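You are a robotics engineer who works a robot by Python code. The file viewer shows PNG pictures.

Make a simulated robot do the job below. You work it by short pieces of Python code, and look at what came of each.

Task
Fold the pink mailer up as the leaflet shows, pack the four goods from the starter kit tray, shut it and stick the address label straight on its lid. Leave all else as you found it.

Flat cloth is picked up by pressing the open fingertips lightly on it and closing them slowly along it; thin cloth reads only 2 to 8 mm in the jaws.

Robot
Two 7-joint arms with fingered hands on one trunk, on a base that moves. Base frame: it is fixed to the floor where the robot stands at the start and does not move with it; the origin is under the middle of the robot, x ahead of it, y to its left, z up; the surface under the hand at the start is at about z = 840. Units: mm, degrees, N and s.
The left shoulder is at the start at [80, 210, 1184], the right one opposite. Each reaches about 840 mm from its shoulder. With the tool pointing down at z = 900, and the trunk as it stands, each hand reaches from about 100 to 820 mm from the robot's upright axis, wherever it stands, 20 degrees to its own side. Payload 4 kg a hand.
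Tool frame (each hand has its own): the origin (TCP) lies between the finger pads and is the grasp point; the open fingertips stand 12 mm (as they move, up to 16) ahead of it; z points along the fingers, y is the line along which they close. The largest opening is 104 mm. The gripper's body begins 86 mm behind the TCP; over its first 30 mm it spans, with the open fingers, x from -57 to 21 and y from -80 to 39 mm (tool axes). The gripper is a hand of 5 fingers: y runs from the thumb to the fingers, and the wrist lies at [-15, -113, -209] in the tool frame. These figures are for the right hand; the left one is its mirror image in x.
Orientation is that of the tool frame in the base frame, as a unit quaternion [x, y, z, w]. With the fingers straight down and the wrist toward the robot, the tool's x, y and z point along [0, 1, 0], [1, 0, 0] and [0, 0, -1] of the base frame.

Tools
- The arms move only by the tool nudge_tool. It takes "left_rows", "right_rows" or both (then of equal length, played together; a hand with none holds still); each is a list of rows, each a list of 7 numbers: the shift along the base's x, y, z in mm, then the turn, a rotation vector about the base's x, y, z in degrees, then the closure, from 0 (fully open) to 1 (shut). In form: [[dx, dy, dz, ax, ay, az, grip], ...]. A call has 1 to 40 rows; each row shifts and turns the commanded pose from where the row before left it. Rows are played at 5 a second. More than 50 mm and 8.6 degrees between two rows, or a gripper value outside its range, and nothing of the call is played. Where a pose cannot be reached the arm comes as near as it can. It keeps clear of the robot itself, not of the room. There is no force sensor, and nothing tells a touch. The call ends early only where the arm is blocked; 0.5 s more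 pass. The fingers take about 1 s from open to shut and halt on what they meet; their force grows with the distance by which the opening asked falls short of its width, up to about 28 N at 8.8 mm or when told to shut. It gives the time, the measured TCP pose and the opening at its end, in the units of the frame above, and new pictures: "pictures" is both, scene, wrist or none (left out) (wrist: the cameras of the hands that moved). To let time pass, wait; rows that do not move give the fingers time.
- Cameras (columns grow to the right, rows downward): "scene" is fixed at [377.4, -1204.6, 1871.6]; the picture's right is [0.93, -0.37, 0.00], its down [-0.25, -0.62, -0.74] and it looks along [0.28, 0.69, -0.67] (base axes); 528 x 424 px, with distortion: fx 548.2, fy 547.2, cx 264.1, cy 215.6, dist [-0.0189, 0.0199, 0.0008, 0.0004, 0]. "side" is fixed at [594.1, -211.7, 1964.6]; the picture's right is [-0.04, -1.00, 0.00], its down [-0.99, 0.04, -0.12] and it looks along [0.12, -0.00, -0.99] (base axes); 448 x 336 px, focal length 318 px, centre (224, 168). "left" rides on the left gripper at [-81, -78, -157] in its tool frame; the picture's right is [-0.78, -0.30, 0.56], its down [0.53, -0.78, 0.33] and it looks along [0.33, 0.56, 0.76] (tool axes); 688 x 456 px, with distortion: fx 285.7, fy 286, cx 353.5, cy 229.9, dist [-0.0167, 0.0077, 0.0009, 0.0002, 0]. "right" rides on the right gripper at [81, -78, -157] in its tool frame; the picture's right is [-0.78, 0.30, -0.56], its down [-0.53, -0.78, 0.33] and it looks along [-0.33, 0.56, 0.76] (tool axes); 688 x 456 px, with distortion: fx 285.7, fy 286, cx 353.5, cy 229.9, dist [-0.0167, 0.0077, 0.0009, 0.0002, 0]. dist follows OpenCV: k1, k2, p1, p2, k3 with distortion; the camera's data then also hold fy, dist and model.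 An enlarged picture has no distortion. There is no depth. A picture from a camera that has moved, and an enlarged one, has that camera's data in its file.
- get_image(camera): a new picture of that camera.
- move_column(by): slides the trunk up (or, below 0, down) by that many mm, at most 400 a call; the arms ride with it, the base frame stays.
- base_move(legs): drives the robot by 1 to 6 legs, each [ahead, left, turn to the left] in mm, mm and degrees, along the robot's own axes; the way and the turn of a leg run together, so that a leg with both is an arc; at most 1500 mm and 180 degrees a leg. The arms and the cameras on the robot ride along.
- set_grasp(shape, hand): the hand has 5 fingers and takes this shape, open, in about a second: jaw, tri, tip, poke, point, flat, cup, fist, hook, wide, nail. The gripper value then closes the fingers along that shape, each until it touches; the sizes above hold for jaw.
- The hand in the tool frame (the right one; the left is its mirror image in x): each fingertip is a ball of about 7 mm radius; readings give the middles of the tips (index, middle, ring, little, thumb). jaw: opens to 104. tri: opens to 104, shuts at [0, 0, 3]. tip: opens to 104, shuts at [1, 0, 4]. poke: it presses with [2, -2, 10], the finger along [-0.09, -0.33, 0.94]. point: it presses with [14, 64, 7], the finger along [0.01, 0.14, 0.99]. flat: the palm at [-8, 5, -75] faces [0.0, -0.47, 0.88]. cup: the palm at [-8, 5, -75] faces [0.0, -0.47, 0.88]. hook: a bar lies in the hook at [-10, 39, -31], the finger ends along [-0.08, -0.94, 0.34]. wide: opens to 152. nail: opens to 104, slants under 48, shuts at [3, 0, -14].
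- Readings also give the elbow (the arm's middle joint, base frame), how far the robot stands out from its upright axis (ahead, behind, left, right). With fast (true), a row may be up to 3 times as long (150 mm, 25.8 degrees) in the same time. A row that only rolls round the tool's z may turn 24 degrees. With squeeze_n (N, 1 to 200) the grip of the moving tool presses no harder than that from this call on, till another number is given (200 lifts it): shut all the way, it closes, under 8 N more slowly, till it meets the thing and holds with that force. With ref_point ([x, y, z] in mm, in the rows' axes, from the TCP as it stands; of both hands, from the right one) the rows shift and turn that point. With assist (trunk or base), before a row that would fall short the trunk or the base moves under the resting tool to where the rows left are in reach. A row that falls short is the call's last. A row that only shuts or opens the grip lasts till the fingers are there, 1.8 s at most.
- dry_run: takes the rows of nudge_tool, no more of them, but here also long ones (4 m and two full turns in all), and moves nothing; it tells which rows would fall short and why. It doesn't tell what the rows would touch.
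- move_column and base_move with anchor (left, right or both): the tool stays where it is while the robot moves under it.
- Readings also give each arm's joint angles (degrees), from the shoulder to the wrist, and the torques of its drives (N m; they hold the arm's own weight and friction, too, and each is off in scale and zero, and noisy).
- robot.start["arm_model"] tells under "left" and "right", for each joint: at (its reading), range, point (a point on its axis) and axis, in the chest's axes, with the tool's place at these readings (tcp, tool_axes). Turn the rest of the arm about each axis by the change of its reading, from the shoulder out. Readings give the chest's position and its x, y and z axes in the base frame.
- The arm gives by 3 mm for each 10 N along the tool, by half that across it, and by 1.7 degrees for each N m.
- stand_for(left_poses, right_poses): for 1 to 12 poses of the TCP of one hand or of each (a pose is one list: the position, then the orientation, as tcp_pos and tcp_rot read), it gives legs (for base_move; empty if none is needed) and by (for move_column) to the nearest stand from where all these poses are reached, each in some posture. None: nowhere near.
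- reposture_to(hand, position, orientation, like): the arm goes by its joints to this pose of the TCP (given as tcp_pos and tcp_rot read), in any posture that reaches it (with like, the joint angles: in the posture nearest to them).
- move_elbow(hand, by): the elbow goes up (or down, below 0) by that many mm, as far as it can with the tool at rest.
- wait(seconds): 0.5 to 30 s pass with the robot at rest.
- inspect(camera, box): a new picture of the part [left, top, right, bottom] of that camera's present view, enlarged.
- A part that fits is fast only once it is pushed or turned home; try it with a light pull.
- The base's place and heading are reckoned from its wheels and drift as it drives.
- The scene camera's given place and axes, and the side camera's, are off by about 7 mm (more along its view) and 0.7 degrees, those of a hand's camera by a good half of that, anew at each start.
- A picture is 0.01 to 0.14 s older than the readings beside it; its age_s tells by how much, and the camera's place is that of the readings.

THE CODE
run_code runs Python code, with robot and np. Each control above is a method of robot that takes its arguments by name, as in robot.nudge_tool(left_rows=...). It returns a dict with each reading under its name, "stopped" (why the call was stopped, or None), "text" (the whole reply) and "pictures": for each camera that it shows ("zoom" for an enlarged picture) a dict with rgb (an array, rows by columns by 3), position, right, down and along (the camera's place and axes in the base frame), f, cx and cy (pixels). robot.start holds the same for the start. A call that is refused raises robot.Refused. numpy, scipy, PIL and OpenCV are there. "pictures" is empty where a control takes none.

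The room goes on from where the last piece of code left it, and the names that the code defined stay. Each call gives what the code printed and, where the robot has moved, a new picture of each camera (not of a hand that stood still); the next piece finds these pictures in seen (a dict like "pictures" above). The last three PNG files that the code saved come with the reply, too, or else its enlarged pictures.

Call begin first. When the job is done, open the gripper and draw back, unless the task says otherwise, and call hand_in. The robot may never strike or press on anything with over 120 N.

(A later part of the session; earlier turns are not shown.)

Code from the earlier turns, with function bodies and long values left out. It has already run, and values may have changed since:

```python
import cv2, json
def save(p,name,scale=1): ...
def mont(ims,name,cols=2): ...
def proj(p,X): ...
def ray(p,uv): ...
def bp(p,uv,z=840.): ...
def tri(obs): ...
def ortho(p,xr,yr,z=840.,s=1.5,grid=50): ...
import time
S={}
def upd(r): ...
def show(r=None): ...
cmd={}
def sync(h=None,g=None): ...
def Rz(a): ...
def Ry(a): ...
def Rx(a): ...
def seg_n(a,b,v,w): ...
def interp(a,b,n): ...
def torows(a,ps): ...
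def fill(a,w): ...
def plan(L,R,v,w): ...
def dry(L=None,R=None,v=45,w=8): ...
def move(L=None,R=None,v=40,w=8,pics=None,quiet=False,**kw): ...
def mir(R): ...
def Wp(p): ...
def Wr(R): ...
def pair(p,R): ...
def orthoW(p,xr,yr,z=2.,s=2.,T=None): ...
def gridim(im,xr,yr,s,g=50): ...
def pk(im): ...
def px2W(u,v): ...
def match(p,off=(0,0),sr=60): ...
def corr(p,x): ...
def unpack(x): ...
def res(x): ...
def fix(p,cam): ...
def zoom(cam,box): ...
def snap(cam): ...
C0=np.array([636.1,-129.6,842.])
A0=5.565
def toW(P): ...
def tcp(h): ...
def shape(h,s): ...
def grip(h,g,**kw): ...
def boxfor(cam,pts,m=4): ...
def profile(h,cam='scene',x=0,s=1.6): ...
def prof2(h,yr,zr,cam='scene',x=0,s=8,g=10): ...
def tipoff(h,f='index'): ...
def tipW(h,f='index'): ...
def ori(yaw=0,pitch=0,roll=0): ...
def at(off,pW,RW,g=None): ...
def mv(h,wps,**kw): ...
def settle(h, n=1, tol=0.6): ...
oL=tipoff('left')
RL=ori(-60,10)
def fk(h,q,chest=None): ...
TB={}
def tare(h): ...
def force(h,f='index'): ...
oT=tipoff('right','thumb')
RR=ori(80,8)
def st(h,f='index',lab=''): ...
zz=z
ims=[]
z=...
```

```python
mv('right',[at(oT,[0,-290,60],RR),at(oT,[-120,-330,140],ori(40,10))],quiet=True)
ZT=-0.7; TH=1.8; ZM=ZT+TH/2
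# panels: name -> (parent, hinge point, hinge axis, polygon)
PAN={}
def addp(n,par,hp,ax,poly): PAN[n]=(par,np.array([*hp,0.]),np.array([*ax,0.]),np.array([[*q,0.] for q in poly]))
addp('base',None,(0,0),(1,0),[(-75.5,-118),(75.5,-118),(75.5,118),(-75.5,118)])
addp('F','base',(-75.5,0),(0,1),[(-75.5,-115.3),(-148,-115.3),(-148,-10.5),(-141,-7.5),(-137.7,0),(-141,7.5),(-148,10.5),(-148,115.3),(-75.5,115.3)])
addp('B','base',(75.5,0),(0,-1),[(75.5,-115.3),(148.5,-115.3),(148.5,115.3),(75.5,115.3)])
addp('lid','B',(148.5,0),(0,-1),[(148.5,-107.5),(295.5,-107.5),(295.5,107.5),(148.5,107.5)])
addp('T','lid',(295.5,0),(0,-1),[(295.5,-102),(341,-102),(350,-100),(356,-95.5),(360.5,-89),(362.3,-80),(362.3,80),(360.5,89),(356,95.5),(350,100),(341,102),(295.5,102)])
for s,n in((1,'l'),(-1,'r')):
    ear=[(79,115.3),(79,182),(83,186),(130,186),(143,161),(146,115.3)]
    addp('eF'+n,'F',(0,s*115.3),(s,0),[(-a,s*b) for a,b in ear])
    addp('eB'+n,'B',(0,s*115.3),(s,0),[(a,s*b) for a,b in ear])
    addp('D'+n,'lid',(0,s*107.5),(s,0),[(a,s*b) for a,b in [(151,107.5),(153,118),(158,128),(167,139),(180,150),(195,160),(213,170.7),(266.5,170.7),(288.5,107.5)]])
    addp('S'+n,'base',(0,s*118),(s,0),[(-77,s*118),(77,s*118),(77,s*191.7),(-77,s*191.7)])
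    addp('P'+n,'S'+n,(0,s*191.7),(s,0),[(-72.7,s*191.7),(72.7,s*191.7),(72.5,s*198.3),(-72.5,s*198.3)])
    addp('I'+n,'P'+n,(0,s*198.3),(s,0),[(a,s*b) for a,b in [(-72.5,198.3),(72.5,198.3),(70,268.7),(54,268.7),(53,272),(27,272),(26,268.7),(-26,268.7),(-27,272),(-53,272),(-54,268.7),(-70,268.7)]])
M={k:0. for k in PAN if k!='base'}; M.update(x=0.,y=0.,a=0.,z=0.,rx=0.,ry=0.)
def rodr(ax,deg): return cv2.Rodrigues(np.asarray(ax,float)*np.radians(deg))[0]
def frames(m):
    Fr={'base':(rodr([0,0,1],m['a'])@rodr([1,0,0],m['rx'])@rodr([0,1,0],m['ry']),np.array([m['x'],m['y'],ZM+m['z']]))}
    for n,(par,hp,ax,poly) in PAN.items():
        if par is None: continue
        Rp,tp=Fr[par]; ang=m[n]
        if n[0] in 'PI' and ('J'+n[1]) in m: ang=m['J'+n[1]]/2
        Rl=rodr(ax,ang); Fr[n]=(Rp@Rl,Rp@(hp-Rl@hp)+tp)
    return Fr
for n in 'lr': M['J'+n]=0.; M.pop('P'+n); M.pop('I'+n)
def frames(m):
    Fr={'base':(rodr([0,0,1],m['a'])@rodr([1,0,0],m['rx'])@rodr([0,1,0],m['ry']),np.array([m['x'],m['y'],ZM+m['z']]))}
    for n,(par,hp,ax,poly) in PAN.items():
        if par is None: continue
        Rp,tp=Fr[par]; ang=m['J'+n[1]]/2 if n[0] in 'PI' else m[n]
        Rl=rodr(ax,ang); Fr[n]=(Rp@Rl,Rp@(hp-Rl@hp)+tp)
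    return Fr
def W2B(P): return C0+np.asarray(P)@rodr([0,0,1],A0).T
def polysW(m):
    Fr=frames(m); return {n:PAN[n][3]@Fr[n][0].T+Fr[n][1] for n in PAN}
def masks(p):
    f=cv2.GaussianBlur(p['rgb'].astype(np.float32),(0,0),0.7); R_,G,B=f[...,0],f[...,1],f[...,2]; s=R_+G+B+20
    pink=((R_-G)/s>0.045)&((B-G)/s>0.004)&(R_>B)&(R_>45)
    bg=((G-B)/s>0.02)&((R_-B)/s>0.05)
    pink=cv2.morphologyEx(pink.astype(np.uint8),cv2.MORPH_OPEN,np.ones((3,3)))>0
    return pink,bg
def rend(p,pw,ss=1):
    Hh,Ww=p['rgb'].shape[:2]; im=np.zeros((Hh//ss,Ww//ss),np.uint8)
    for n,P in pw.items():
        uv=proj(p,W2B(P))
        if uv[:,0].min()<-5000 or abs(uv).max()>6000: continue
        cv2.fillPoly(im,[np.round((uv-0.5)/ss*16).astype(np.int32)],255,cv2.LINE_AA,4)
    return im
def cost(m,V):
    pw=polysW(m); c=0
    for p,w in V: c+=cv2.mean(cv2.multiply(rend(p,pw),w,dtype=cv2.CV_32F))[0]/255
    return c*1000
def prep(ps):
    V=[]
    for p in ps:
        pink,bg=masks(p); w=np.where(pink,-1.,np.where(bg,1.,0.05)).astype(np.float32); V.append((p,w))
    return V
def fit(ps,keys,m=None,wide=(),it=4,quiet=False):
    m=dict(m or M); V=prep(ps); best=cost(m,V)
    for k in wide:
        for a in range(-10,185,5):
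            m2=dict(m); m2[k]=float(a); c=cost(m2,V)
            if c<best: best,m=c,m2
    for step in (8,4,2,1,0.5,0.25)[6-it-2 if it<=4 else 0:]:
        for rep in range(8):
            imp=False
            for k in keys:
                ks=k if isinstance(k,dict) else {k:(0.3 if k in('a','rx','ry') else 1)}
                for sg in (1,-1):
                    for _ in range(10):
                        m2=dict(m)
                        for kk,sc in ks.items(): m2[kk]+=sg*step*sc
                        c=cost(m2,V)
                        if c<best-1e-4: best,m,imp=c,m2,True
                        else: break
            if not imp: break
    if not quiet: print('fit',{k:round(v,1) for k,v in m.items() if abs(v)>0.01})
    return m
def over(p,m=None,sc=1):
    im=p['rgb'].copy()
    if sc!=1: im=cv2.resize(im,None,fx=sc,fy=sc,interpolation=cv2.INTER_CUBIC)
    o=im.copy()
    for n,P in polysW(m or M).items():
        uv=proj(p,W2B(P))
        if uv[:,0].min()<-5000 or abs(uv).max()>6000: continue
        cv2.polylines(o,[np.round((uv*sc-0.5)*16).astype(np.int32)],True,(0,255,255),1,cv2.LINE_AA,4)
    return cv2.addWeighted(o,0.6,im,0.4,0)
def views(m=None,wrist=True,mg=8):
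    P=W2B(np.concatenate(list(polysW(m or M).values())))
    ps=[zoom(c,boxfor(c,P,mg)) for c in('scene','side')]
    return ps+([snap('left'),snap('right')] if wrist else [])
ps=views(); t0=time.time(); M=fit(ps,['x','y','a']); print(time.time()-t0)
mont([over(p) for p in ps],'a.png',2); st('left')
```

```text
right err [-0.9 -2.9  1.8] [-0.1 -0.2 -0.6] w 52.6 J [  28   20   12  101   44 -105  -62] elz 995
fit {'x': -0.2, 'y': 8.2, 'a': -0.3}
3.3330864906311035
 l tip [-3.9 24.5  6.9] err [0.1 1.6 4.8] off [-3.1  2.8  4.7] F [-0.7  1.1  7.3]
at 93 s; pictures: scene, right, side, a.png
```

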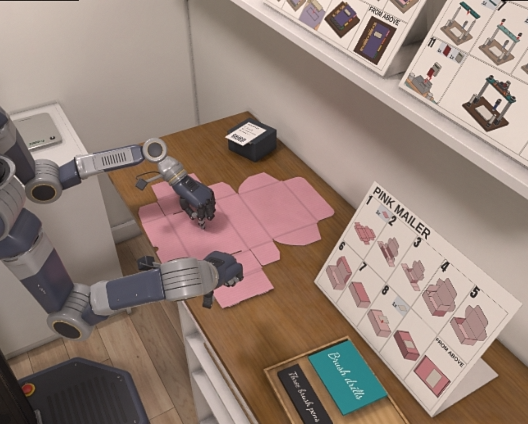

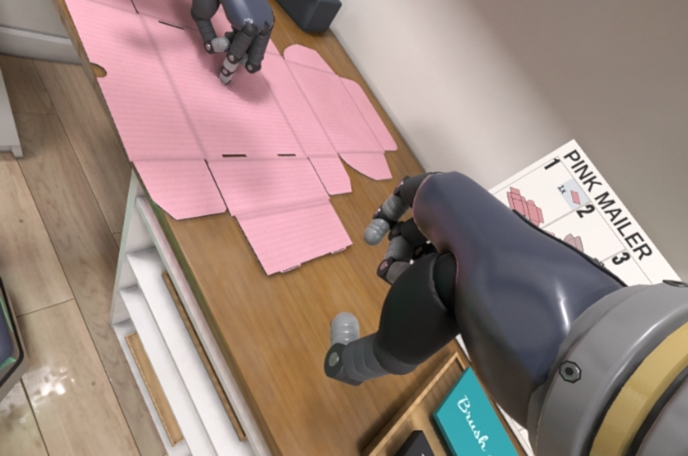

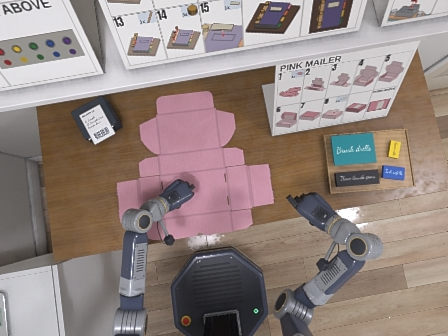

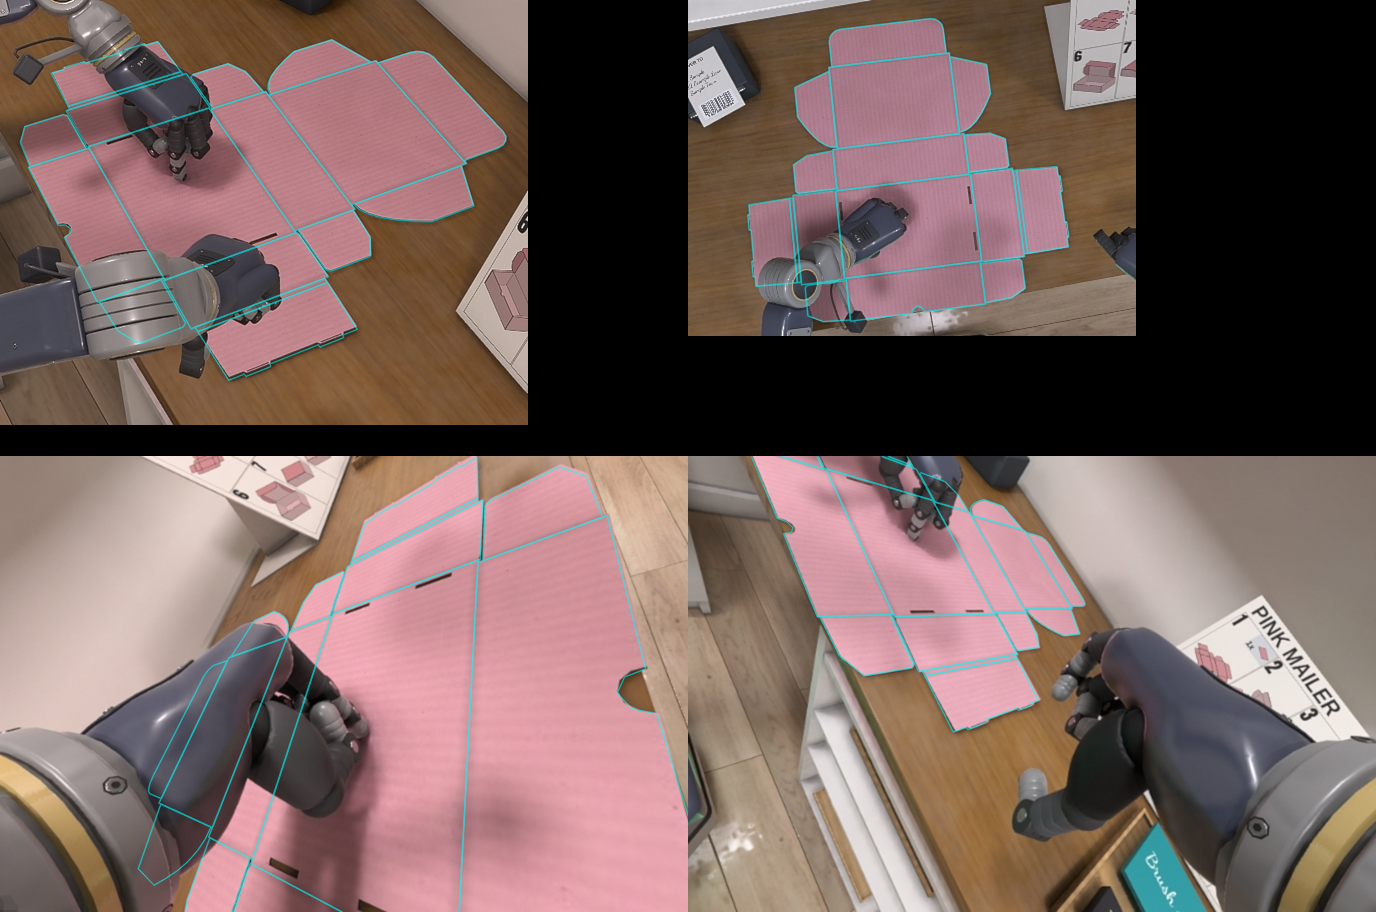

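```python
def chain(pts,rs,lab):
    out=[]
    for i in range(len(pts)-1):
        a,b=np.array(pts[i],float),np.array(pts[i+1],float); n=max(1,int(np.linalg.norm(b-a)/8))
        for k in range(n+(i==len(pts)-2)): out.append((a+(b-a)*k/n,rs[i]+(rs[i+1]-rs[i])*k/n,lab+str(i)))
    return out
CURL={'m':[(-11,32,-84),(-11,33,-32),(-10,3,-31),(-9,-5,-50)],'r':[(-27,28,-86),(-27,25,-38),(-26,-3,-34),(-25,-8,-55)],'l':[(-42,20,-88),(-42,20,-47),(-40,-4,-42),(-37,-9,-60)]}
SH={
'point':dict(CURL,i=[(6,30,-82),(10,51,-42),(12,60,-18),(14,64,-1)],t=[(5,-28,-95),(10,-12,-55),(15,15,-38),(18,33,-27)]),
'poke':dict(CURL,i=[(6,30,-82),(4,19,-36),(3,10,-13),(2,2,4)],t=[(5,-28,-95),(5,-37,-50),(8,-13,-28),(10,0,-39)]),
'tip0':dict(CURL,i=[(6,30,-82),(3,45,-40),(1,53,-16),(0,57,2)],t=[(5,-28,-95),(2,-41,-54),(1,-51,-21),(0,-59,2)]),
'tip1':dict(CURL,i=[(6,30,-82),(4,19,-36),(3,10,-13),(2,4,4)],t=[(5,-28,-95),(2,-35,-50),(1,-13,-19),(0,-6,3)]),
'jaw0':dict(i=[(6,30,-82),(6,52,-42),(6,58,-16),(6,58,3)],m=[(-11,32,-84),(-11,64,-43),(-11,64,-14),(-11,59,4)],r=[(-27,28,-86),(-27,57,-46),(-27,60,-19),(-27,59,0)],l=[(-42,20,-88),(-42,40,-53),(-43,51,-35),(-43,57,-19)],t=[(5,-28,-95),(2,-41,-54),(1,-51,-21),(0,-59,2)]),
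'jaw1':dict(i=[(6,30,-82),(6,19,-36),(6,10,-13),(6,5,4)],m=[(-11,32,-84),(-11,32,-34),(-11,17,-11),(-11,5,4)],r=[(-27,28,-86),(-27,28,-38),(-27,15,-13),(-27,6,0)],l=[(-42,20,-88),(-42,19,-48),(-43,12,-28),(-43,8,-12)],t=[(5,-28,-95),(2,-35,-50),(1,-13,-19),(0,-6,3)]),
'flat':dict(i=[(6,30,-82),(8,66,-54),(10,85,-38),(11,96,-24)],m=[(-11,32,-84),(-11,70,-51),(-11,89,-28),(-10,100,-12)],r=[(-27,28,-86),(-29,62,-52),(-31,77,-28),(-32,89,-15)],l=[(-42,20,-88),(-48,44,-58),(-51,55,-40),(-53,65,-28)],t=[(5,-28,-95),(25,5,-65),(35,35,-50),(41,57,-47)]),
'nail':dict(CURL,i=[(6,30,-82),(3,56,-45),(1,47,-22),(0,33,-11)],t=[(5,-28,-95),(2,-44,-56),(1,-53,-22),(0,-34,-12)]),
}
def spheres(h,sh,g=0):
    if sh in('jaw','tip'): d={k:np.array(SH[sh+'0'][k])*(1-g)+np.array(SH[sh+'1'][k])*g for k in 'imrlt'}
    else: d=SH[sh]
    o=[]
    for k,pts in d.items(): o+=chain(pts,[14,11,8.5,7] if k=='t' else [10,8.5,7.5,6.7],k)
    for x in(-38,-16,5): o+=chain([(x,22,-90),(x*0.8-3,-45,-122)],[16,22],'palm')
    o+=chain([(-15,-66,-148),(-15,-90,-180),(-15,-113,-209)],[38,43,56],'wrist')+chain([(20,-85,-170),(81,-80,-160)],[12,25],'cam')
    P=np.array([a for a,b,c in o]); 
    if h=='left': P[:,0]*=-1
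    return P,np.array([b for a,b,c in o]),[c for a,b,c in o]
def edgeX(y): return -146.5-y*0.0465
def handW(h,pose,sh,g=0):
    P,r,l=spheres(h,sh,g); return toW(pose[0]+pose[1].apply(P)),r,l
def clear(h,pose,sh,m=None,g=0,thr=6):
    P,r,l=handW(h,pose,sh,g); Fr=frames(m or M); out={}
    for n,(par,hp,ax,poly) in PAN.items():
        Q=(P-Fr[n][1])@Fr[n][0]; c=poly[:,:2].astype(np.float32)
        for i in np.where(abs(Q[:,2])<r+thr+1)[0]:
            d2=max(0,-cv2.pointPolygonTest(c,(float(Q[i,0]),float(Q[i,1])),True)); d=np.hypot(d2,Q[i,2])-r[i]-0.9
            k=(n,l[i])
            if d<thr and d<out.get(k,99): out[k]=d
    d=np.hypot(np.maximum(0,edgeX(P[:,1])-P[:,0]),np.maximum(0,P[:,2]-ZT))-r
    for i in np.where(d<thr)[0]:
        k=('table',l[i]); out[k]=min(out.get(k,99),d[i])
    return ' '.join(f'{a}/{b}:{v:.0f}' for (a,b),v in sorted(out.items(),key=lambda t:t[1])[:7])
def hh(pl,shl,pr,shr,gl=0,gr=0):
    A,ra,la=handW('left',pl,shl,gl); B,rb,lb=handW('right',pr,shr,gr)
    D=np.linalg.norm(A[:,None]-B[None],axis=2)-ra[:,None]-rb[None]; i,j=np.unravel_index(D.argmin(),D.shape); return f'hands {D.min():.0f} {la[i]}-{lb[j]}'
def setshape(h,s):
    shape(h,s); upd(robot.wait(seconds=0.6)); return S[h+'_fingertips']
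def B2W(p,m=None):
    m=m or M; return rodr([0,0,1],m['a'])@np.array(p,float)+[m['x'],m['y'],0]
def atb(off,p,R,g=None): return at(off,B2W(p),Rz(M['a'])*R,g)
def press(h,off,p,R,F=8,f='index',z0=14,zmin=-8,step=1.5):
    mv(h,[atb(off,[p[0],p[1],z0],R)],quiet=True,v=15); tare(h); z=z0
    while z>zmin:
        z-=step if z<10 else 2.5; upd(robot.nudge_tool(**{h+'_rows':torows(cmd[h],[fill(cmd[h],atb(off,[p[0],p[1],z],R))])})); cmd[h]=fill(cmd[h],atb(off,[p[0],p[1],z],R))
        if force(h,f)[2]>F: break
    st(h,f,f'press z={z}'); return z
mv('left',[at(oL,[0,20,50],RL)],quiet=True)
print(setshape('left','point'),setshape('right','point'))
oL=tipoff('left'); oR=tipoff('right'); RL=ori(-70,10)
mv('left',[atb(oL,[62,0,40],RL)]); settle('left')
z=press('left',oL,[62,0],RL,F=7)
mv('left',[atb(oL,[34,-6,z],RL)],v=4); st('left')
M['x']-=28;M['y']-=6
ps=views(); M=fit(ps,['x','y','a'])
```

```text
left err [-2.4  2.7 -1.8] [-0.1  0.  -0.4] w 0.2 J [  5  25 -17  78  43 -70 -52] elz 1002
[[-14.3, 62.5, -0.6], [10.8, -7.7, -58.0], [26.1, -10.1, -62.0], [37.5, -9.4, -67.1], [-17.5, 31.3, -27.0]] [[13.8, 62.3, -0.3], [-9.4, -7.2, -57.2], [-24.8, -9.8, -62.4], [-36.8, -9.8, -66.8], [18.3, 31.1, -27.8]]
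left err [ 0.4 -0.5  0.5] [-0.1 -0.2  0. ] w 95.9 J [  7  40 -15  50  54 -72 -74] elz 1040
press z=0.0 l tip [61.5  8.6  4.3] err [-0.8  2.   2.7] off [-13.9  64.3  -0.6] F [-2.1  2.2  7.7]
left err [2.5 0.9 5. ] [-1.3 -0.6  0.4] w 0.1 J [  8  34 -14  52  55 -69 -77] elz 1022
 l tip [36.7  2.2  6.4] err [2.6 0.6 5. ] off [-14.6  63.3  -0.3] F [ 5.3 -1.1  7. ]
fit {'x': -7.2, 'y': 2.2, 'a': -0.3}
at 108 s; pictures: scene, right, left, side, 211_zoom.png, 212_zoom.png
```

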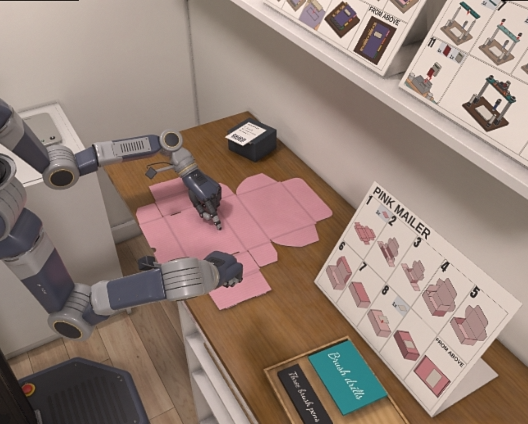

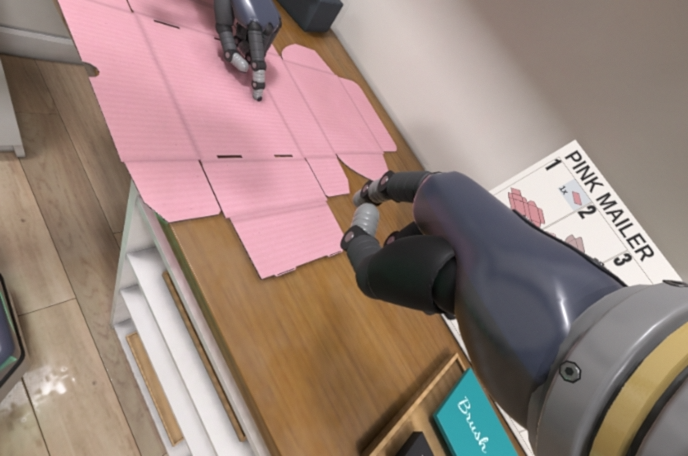

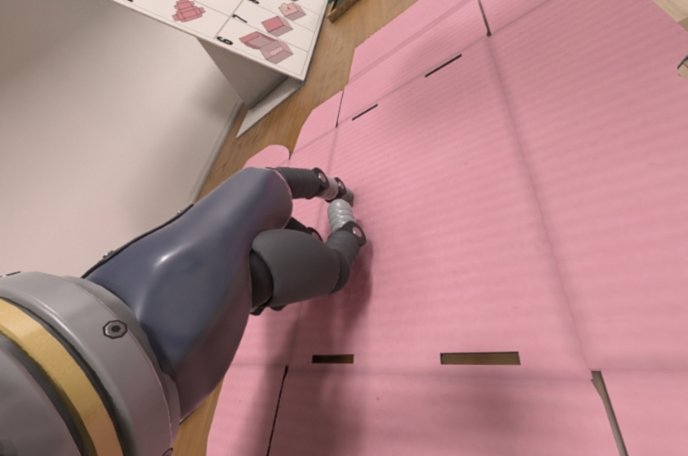

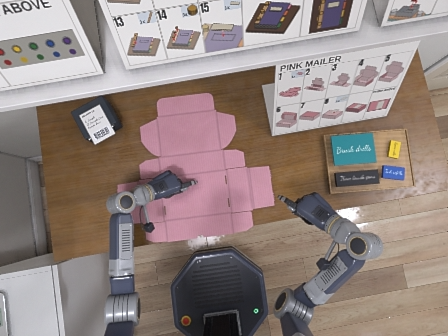

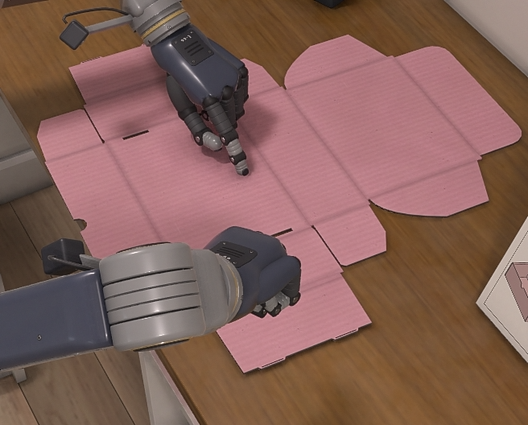

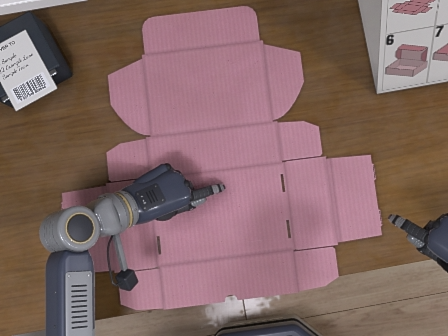

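```python
import os,glob
def blank(): save(np.zeros((4,4,3),np.uint8),'a.png')
p=toW(cmd['left'][0]+cmd['left'][1].apply(oL)); print(p)
mv('left',[at(oL,p+[0,0,2.5],RL)],v=4); st('left')
mv('left',[at(oL,p+[-12,0,2.5],RL)],v=3); st('left')
ps=views(); M=fit(ps,['x','y','a']); blank()
```

```text
[33.71811815  2.07205948  0.        ]
left err [1.6 0.1 3.4] [-0.8 -0.2  0.2] w 96.2 J [  8  34 -14  53  54 -70 -76] elz 1022
 l tip [35.2  3.7  6.4] err [ 1.6 -0.1  3.4] off [-14.   60.9  -0.5] F [ 2.9 -0.7  6.9]
left err [2.2 0.7 4.5] [-0.7 -0.2  0.1] w 96.2 J [  8  31 -14  57  53 -70 -76] elz 1016
 l tip [24.2  3.   7.6] err [2.3 0.5 4.5] off [-14.1  62.3  -0.4] F [ 3.  -0.1  6.3]
fit {'x': -12.2, 'y': 8.0, 'a': -0.5}
at 110 s; pictures: scene, left, side
```

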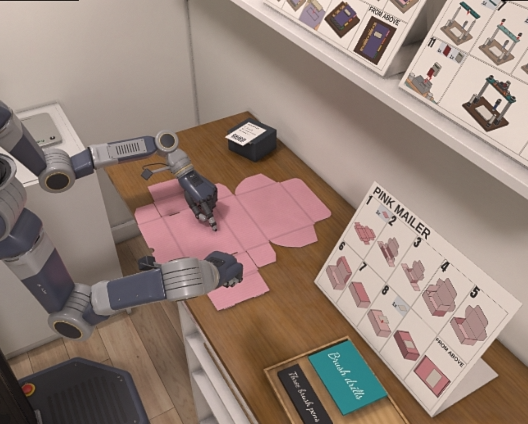

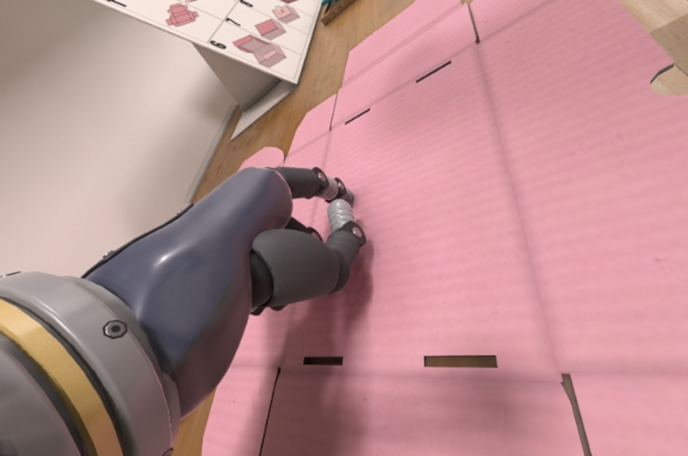

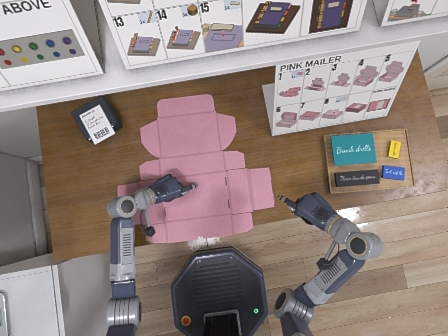

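```python
a=over(ps[2]); b=over(ps[1])
upd(robot.wait(seconds=3)); st('left')
ps=views(); M=fit(ps,['x','y','a'])
mont([a,over(ps[2]),b,over(ps[1])],'a.png',2)
```

```text
l tip [23.5  2.9  7.7] err [1.8 0.5 4.5] off [-14.1  62.3  -0.4] F [2.4 0.8 7. ]
fit {'x': -12.2, 'y': 8.0, 'a': -0.5}
at 113 s; pictures: scene, side, a.png
```

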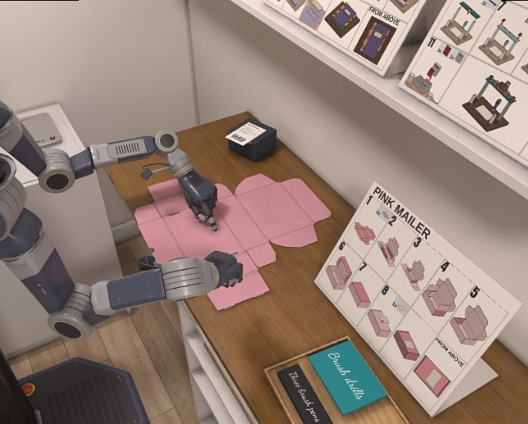

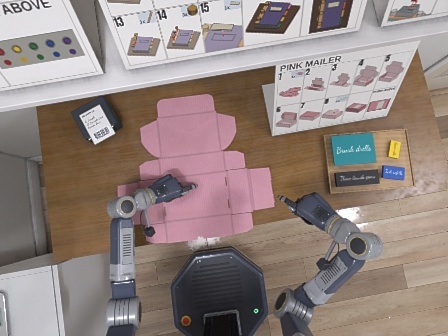

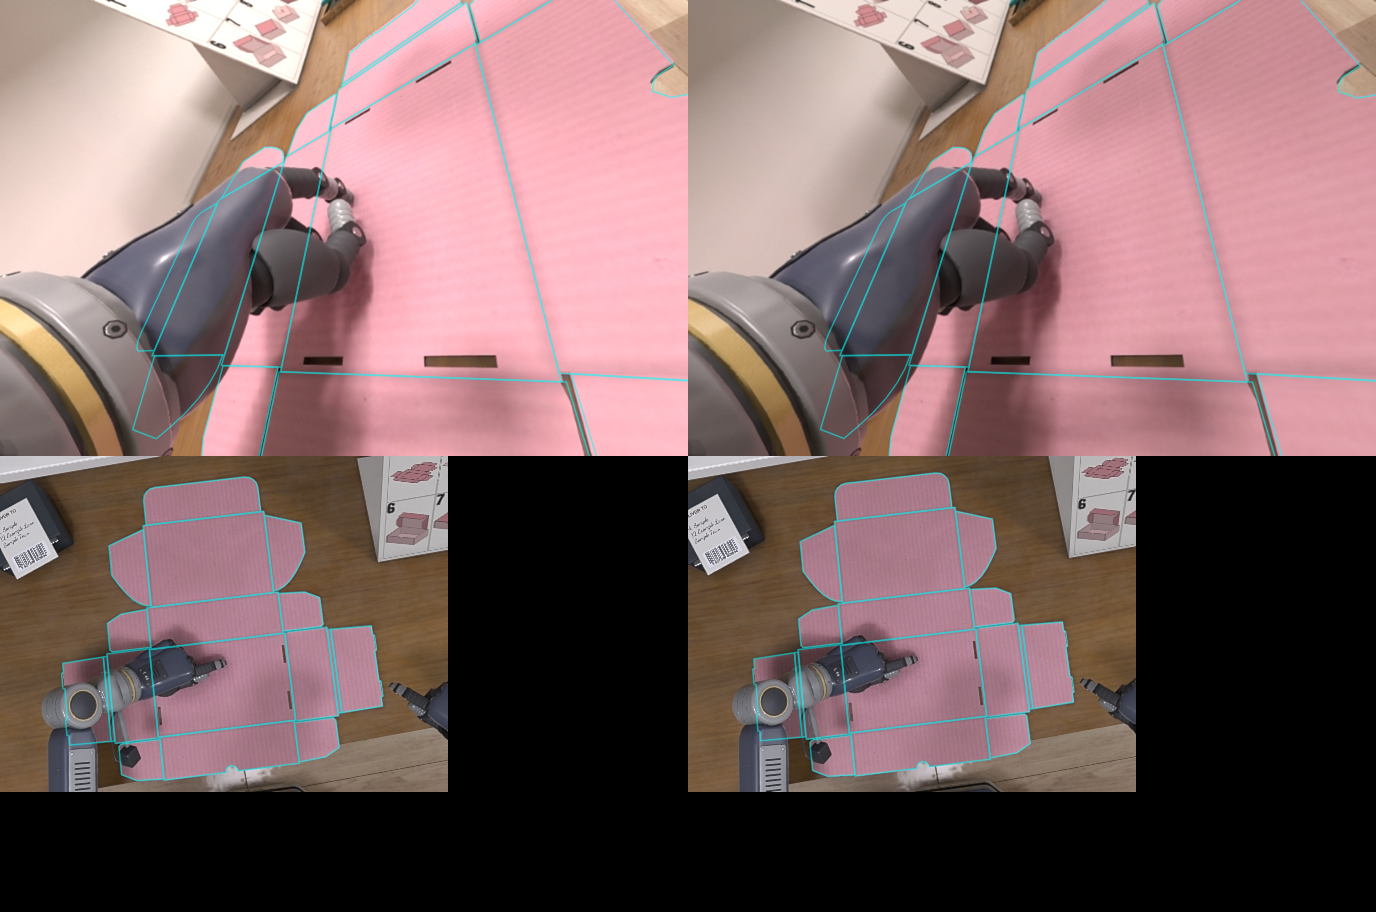

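```python
def onpanel(n,xy,side,m,r=7.6):
    R,t=frames(m)[n]; return R@np.array([xy[0],xy[1],side*r])+t
def wm(**k): m=dict(M); m.update(k); return m
RR=ori(35,40)
def fw(th,rho=62,y=-45): return at(oR,onpanel('F',(-75.5-rho,y),-1,wm(F=th)),RR)
pre=at(oR,[-200,-45,-22],RR); und=at(oR,[-155,-37,-18],RR)
for nm,ps_,th in [('pre',pre,0),('und',und,0)]+[(th,fw(th),th) for th in(10,30,60,90,120,140)]:
    print(nm,clear('right',ps_,'point',wm(F=th)),'|',clear('left',cmd['left'],'point',wm(F=th)),'|',hh(cmd['left'],'point',ps_,'point'))
wp=[at(oR,[-200,-150,80],RR),at(oR,[-200,-45,40],RR),pre,und]+[fw(t) for t in range(15,136,15)]
print(dry(R=wp))
```

```text
pre  | base/i2:-5 table/i2:-3 | hands 211 t2-i2
und F/i2:-1 F/i1:1 table/i2:3 | base/i2:-5 table/i2:-3 | hands 166 t2-i2
10 F/i2:-6 F/i1:1 table/i2:1 F/r1:2 eFr/l1:3 F/m1:3 F/r0:5 | base/i2:-5 table/i2:-3 | hands 158 t2-i2
30 F/i2:-4 F/i1:2 | base/i2:-5 table/i2:-3 | hands 152 t2-i2
60 F/i2:-1 | base/i2:-5 table/i2:-3 | hands 137 t2-i2
90 F/i2:-1 | base/i2:-5 table/i2:-3 | hands 115 i1-i2
120 F/i2:0 | base/i2:-5 table/i2:-3 | hands 87 i1-i2
140 F/i2:1 | base/i2:-5 table/i2:-3 | hands 70 i1-i2
every row is in reach
right fingertips at the last pose, as now bent (base frame): [[590.0, -172.0, 894.0], [536.0, -249.0, 893.0], [542.0, -264.0, 894.0], [547.0, -275.0, 898.0], [555.0, -196.0, 894.0]]
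at 113 s; pictures: scene, side
```

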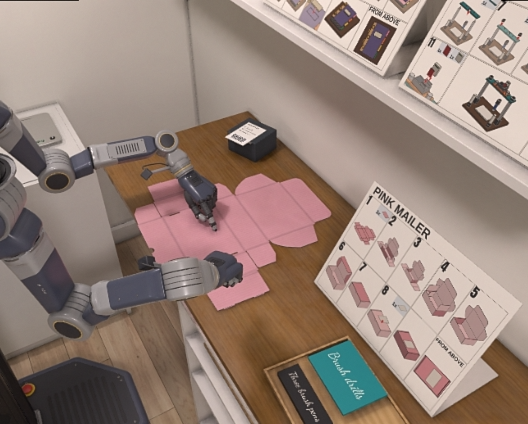

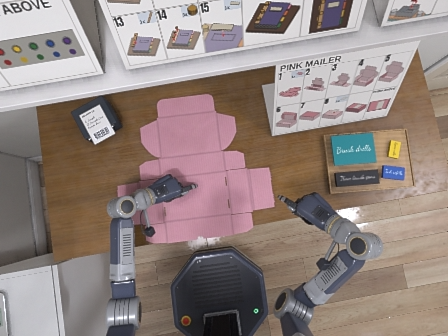

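```python
RL=ori(-80,10)
mv('left',[at(oL,[24,3,30],ori(-70,10)),atb(oL,[0,15,25],RL)],quiet=True)
zL=press('left',oL,[0,15],RL,F=12)
mv('right',[at(oR,[-200,-150,80],RR),at(oR,[-200,-45,40],RR),pre],v=30); print(settle('right',2)); tare('right')
mv('right',[at(oR,[-160,-37,-20],RR),at(oR,[-155,-37,-6],RR),at(oR,[-154,-37,6],RR)],v=8); st('right')
mv('right',[fw(20),fw(30),fw(40)],v=8); st('right')
ps=views(wm(F=40)); M=fit(ps,['x','y','a','F','eFl','eFr'],m=wm(F=40))
mont([over(p) for p in ps],'a.png',2)
```

```text
press z=-4.5 l tip [-12.9  22.6   6.7] err [-1.5  0.8  9.2] off [-13.4  64.2  -0.4] F [-3.6  2.3 14.9]
right err [-1.5 -2.2  2.3] [ 0.1  0.1 -0.2] w 0.1 J [  21  -34   -1   84  103  -55 -130] elz 1048
[-0.4  1.6  0.8]
right err [-0.7  2.4 -1.6] [-0.2  0.2  0.4] w 96.0 J [  20  -30   -6   88   98  -48 -121] elz 1035
 r tip [-155.7  -34.3    1.7] err [-0.4  2.4 -1.6] off [14.4 60.   1. ] F [-2.7  0.9 -4.2]
right err [-2.3  0.1 -1.5] [-0.2  0.2  0.3] w 96.0 J [  18  -30   -6   94   93  -45 -113] elz 1036
 r tip [-142.   -35.6   32.2] err [-2.2  0.3 -1.5] off [13.  62.4  0.2] F [-2.6  0.2 -6.1]
fit {'F': 38.5, 'eFl': 1.5, 'eFr': 0.5, 'x': -10.2, 'y': 9.0, 'a': -0.3}
at 131 s; pictures: scene, right, left, side, a.png
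```

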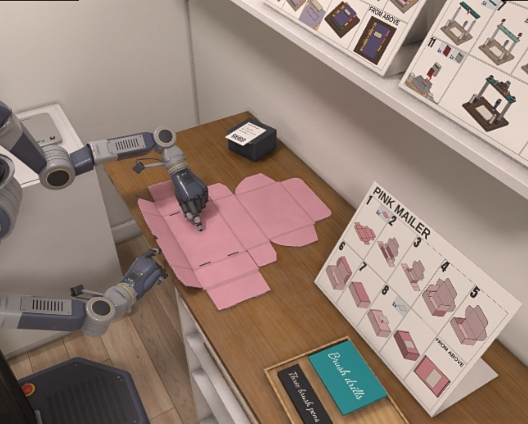

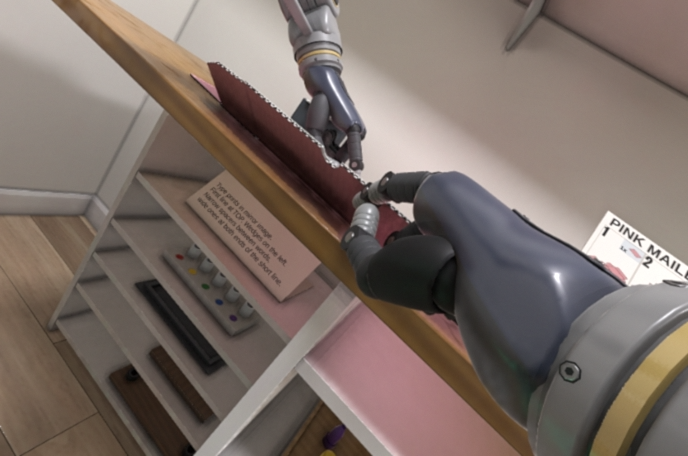

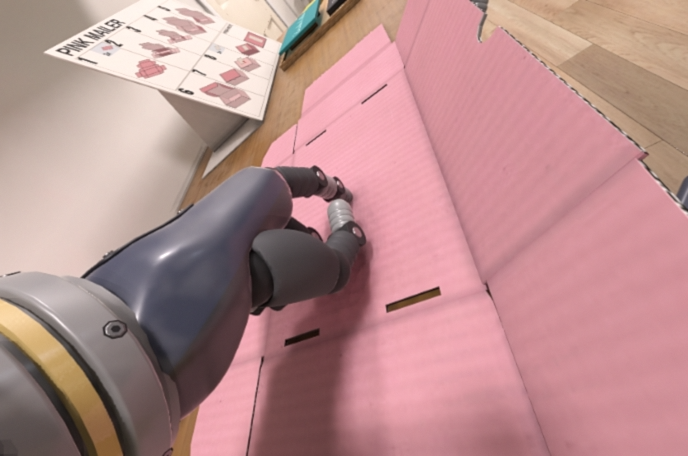

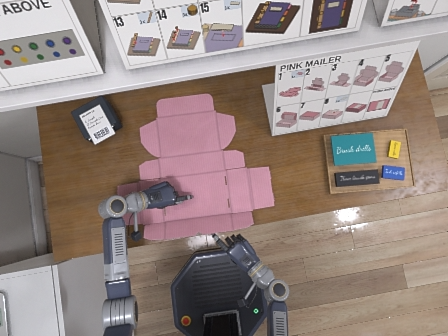

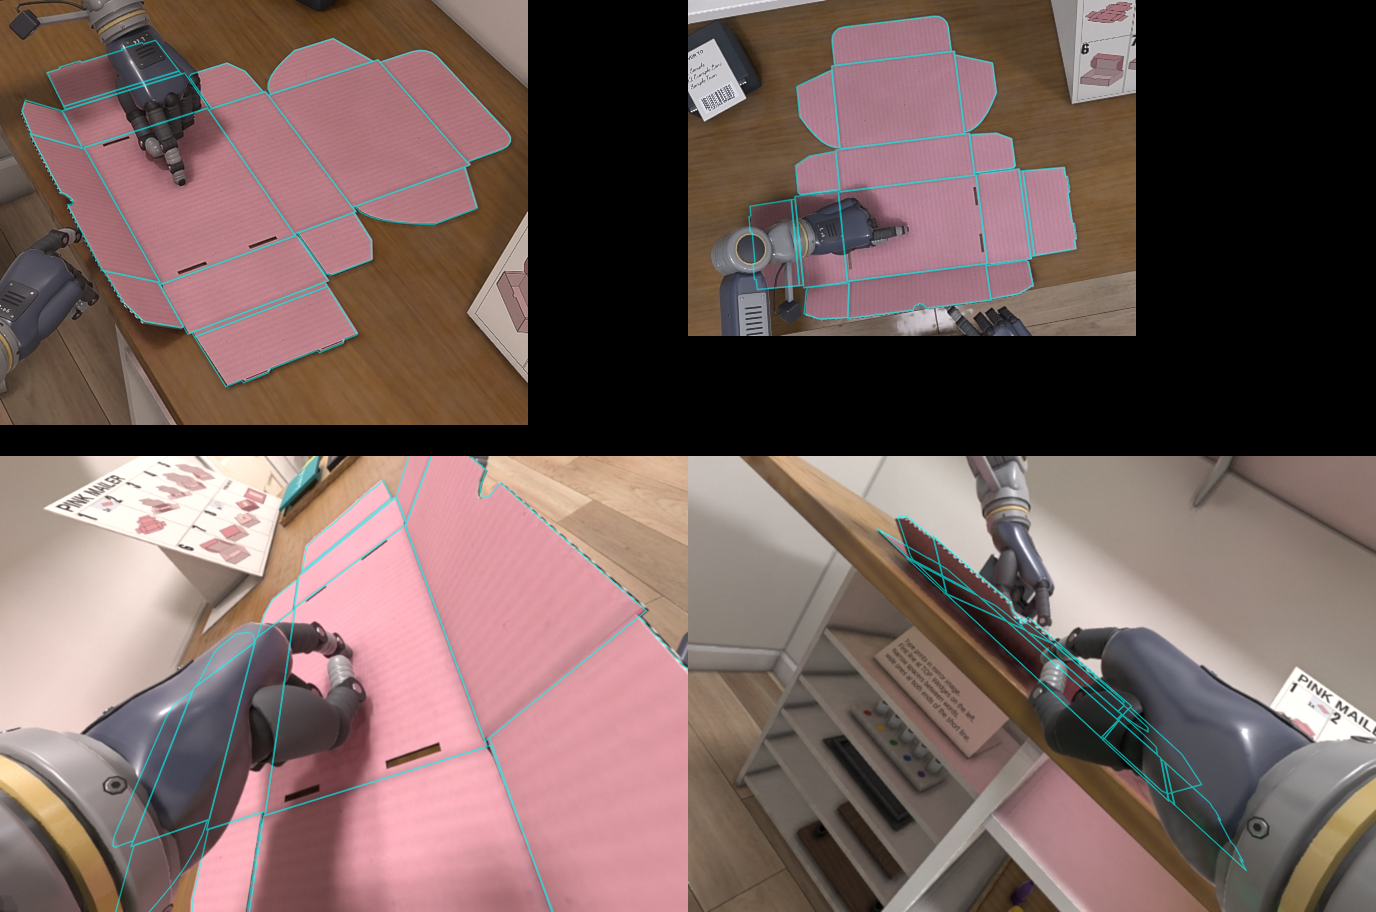

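```python
mv('right',[fw(t,58) for t in range(50,91,10)],v=8); st('right'); st('left')
ps=views(wm(F=90)); M=fit(ps[:3],['x','y','a','F'],m=wm(F=90,eFl=0,eFr=0)); a=over(ps[0])
for t in (80,70,60,50,40):
    mv('right',[fw(t,58)],v=8,quiet=True); st('right')
    ps=views(); M=fit(ps[:3],['F'],wide=['F'],quiet=True); print(t,M['F'])
    if M['F']>t+6: break
upd(robot.wait(seconds=5)); ps=views(); M=fit(ps[:3],['F','x','y','a']); st('right')
mont([a,over(ps[0])],'a.png',2)
```

```text
right err [-2.3  1.4 -1. ] [-0.  -0.1  0.7] w 96.0 J [  16  -23   -8   95   86  -42 -101] elz 1013
 r tip [-95.5 -34.   56.9] err [-2.1  1.6 -1. ] off [13.  62.4  0.2] F [-7.8 -0.3 -3.1]
 l tip [-12.8  24.1   4.5] err [-0.5  0.7  7.2] off [-14.5  62.4  -0.4] F [ 0.5 -1.4 13. ]
fit {'F': 89.5, 'x': -9.5, 'y': 8.2, 'a': -0.3}
 r tip [-102.4  -34.5   57.2] err [-0.3  0.9 -0. ] off [13.6 64.  -0.3] F [-5.6  0.6 -2.1]
80 84.25
 r tip [-113.3  -35.8   54.6] err [-1.3  0.8  1.7] off [12.9 62.9 -0.8] F [-6.2 -1.1 -0. ]
70 72.25
 r tip [-120.2  -37.    46.3] err [ 0.7 -1.4  0.2] off [14.1 62.1  0.1] F [-4.5 -1.  -1. ]
60 61.75
 r tip [-130.2  -36.3   40.1] err [-1.6 -0.6  0.8] off [14.1 62.1  0.1] F [-4.5 -1.5  0.2]
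50 56.25
fit {'F': 56.2, 'x': -9.5, 'y': 8.8, 'a': -0.3}
 r tip [-130.1  -36.4   40.2] err [-1.5 -0.7  0.8] off [14.1 62.1  0.1] F [-3.2 -0.8 -0.4]
at 142 s; pictures: scene, right, side, a.png
```

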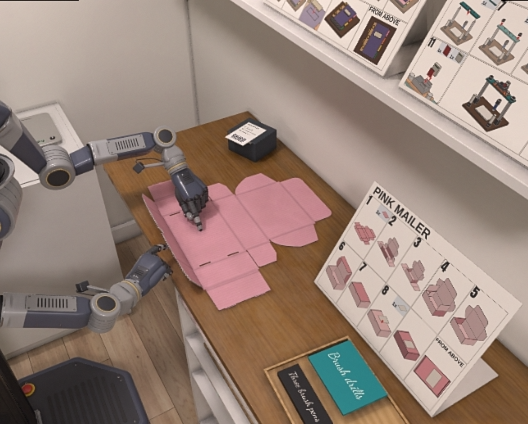

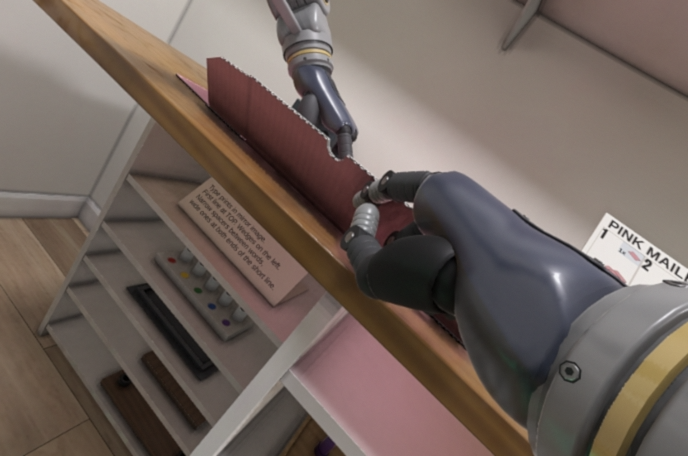

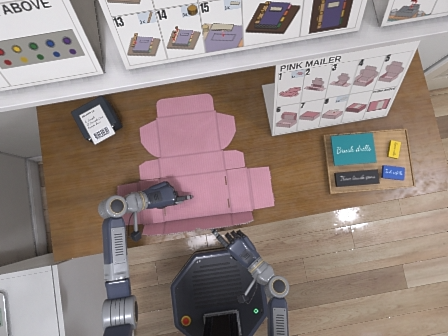

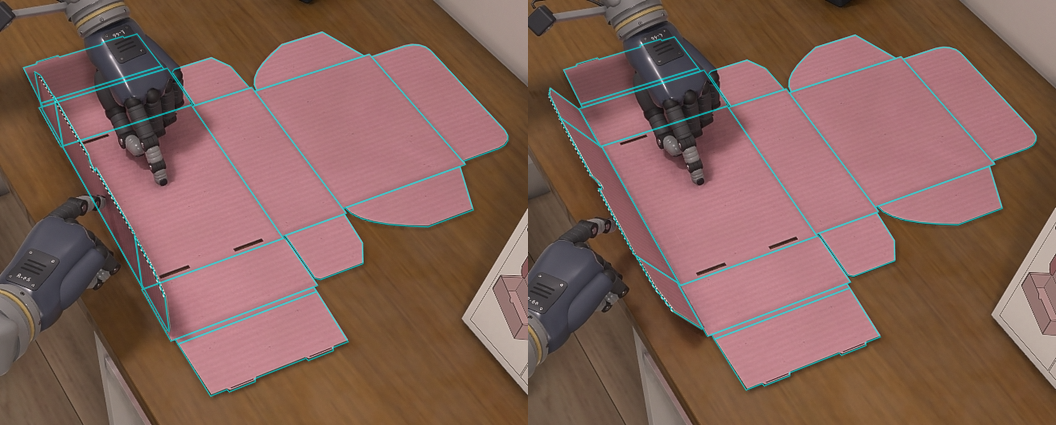

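```python
mv('right',[fw(t,58) for t in (60,70,80,90,100,110,118)],v=8,quiet=True); st('right')
ps=views(wm(F=118)); M=fit(ps[:3],['x','y','a','F'],m=wm(F=118)); a=over(ps[0])
mv('right',[fw(t,58) for t in (110,100,90,80,70,62)],v=8,quiet=True); st('right')
ps=views(); M=fit(ps[:3],['F','x','y','a'],wide=['F'])
mont([a,over(ps[0]),over(ps[1])],'a.png',3)
```

```text
r tip [-64.7 -32.6  59.5] err [-1.   1.7  1. ] off [14.  66.1 -1.4] F [-11.9  -2.9   0.3]
fit {'F': 116.2, 'x': -10.5, 'y': 8.5, 'a': -0.2}
 r tip [-120.8  -34.4   47.6] err [-0.7  1.2 -0.4] off [14.  62.6 -0.2] F [-5.1 -1.7 -0.1]
fit {'F': 79.0, 'x': -10.5, 'y': 9.0, 'a': -0.2}
at 148 s; pictures: scene, right, side, a.png
```

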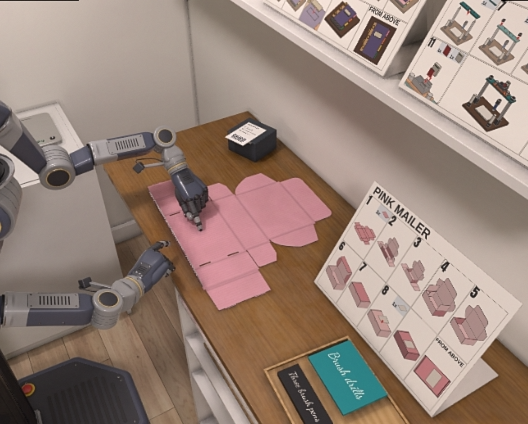

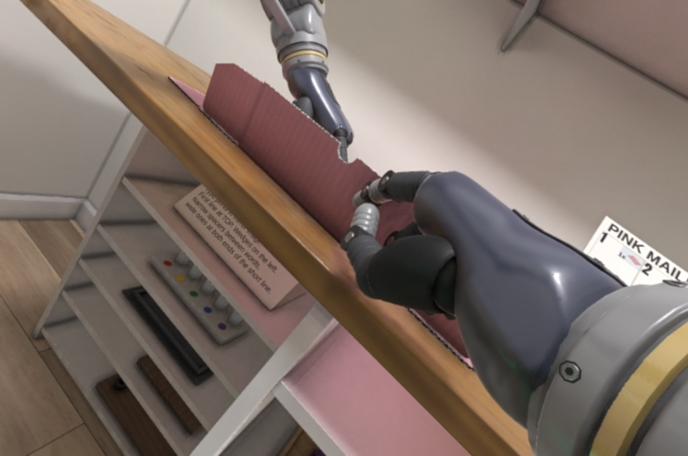

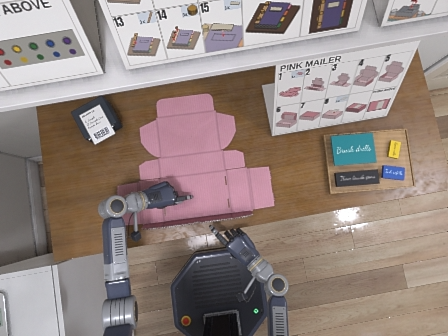

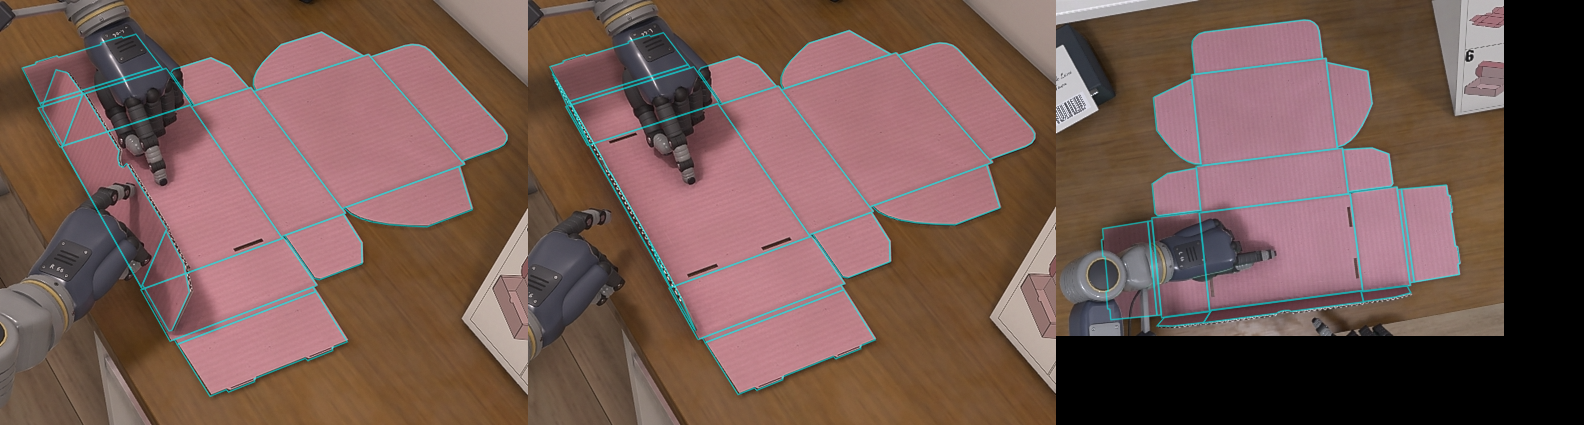

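```python
mv('right',[fw(t,58) for t in (80,90,100,110,120,128.5)],v=8,quiet=True); st('right')
ps=views(wm(F=127)); M=fit(ps[:3],['x','y','a','F'],m=wm(F=127)); a=over(ps[0])
mv('right',[fw(t,58) for t in (120,110,100,90,80,70)]+[at(oR,[-170,-120,110],RR)],v=12,quiet=True); st('right')
ps=views(); M=fit(ps[:3],['F','x','y','a'],wide=['F'])
mont([a,over(ps[0]),over(ps[1])],'a.png',3)
```

```text
r tip [-57.  -33.   51.2] err [-1.6  1.3  0.2] off [14.2 63.9  0.4] F [-13.4  -4.    0.5]
fit {'F': 127.0, 'x': -10.0, 'y': 8.5, 'a': -0.2}
 r tip [-168.9 -118.5  107.3] err [ 0.2  0.7 -2.4] off [13.9 63.1  0.8] F [-2.5  1.2 -1. ]
fit {'F': 84.8, 'x': -9.8, 'y': 9.0, 'a': -0.2}
at 155 s; pictures: scene, right, side, a.png
```

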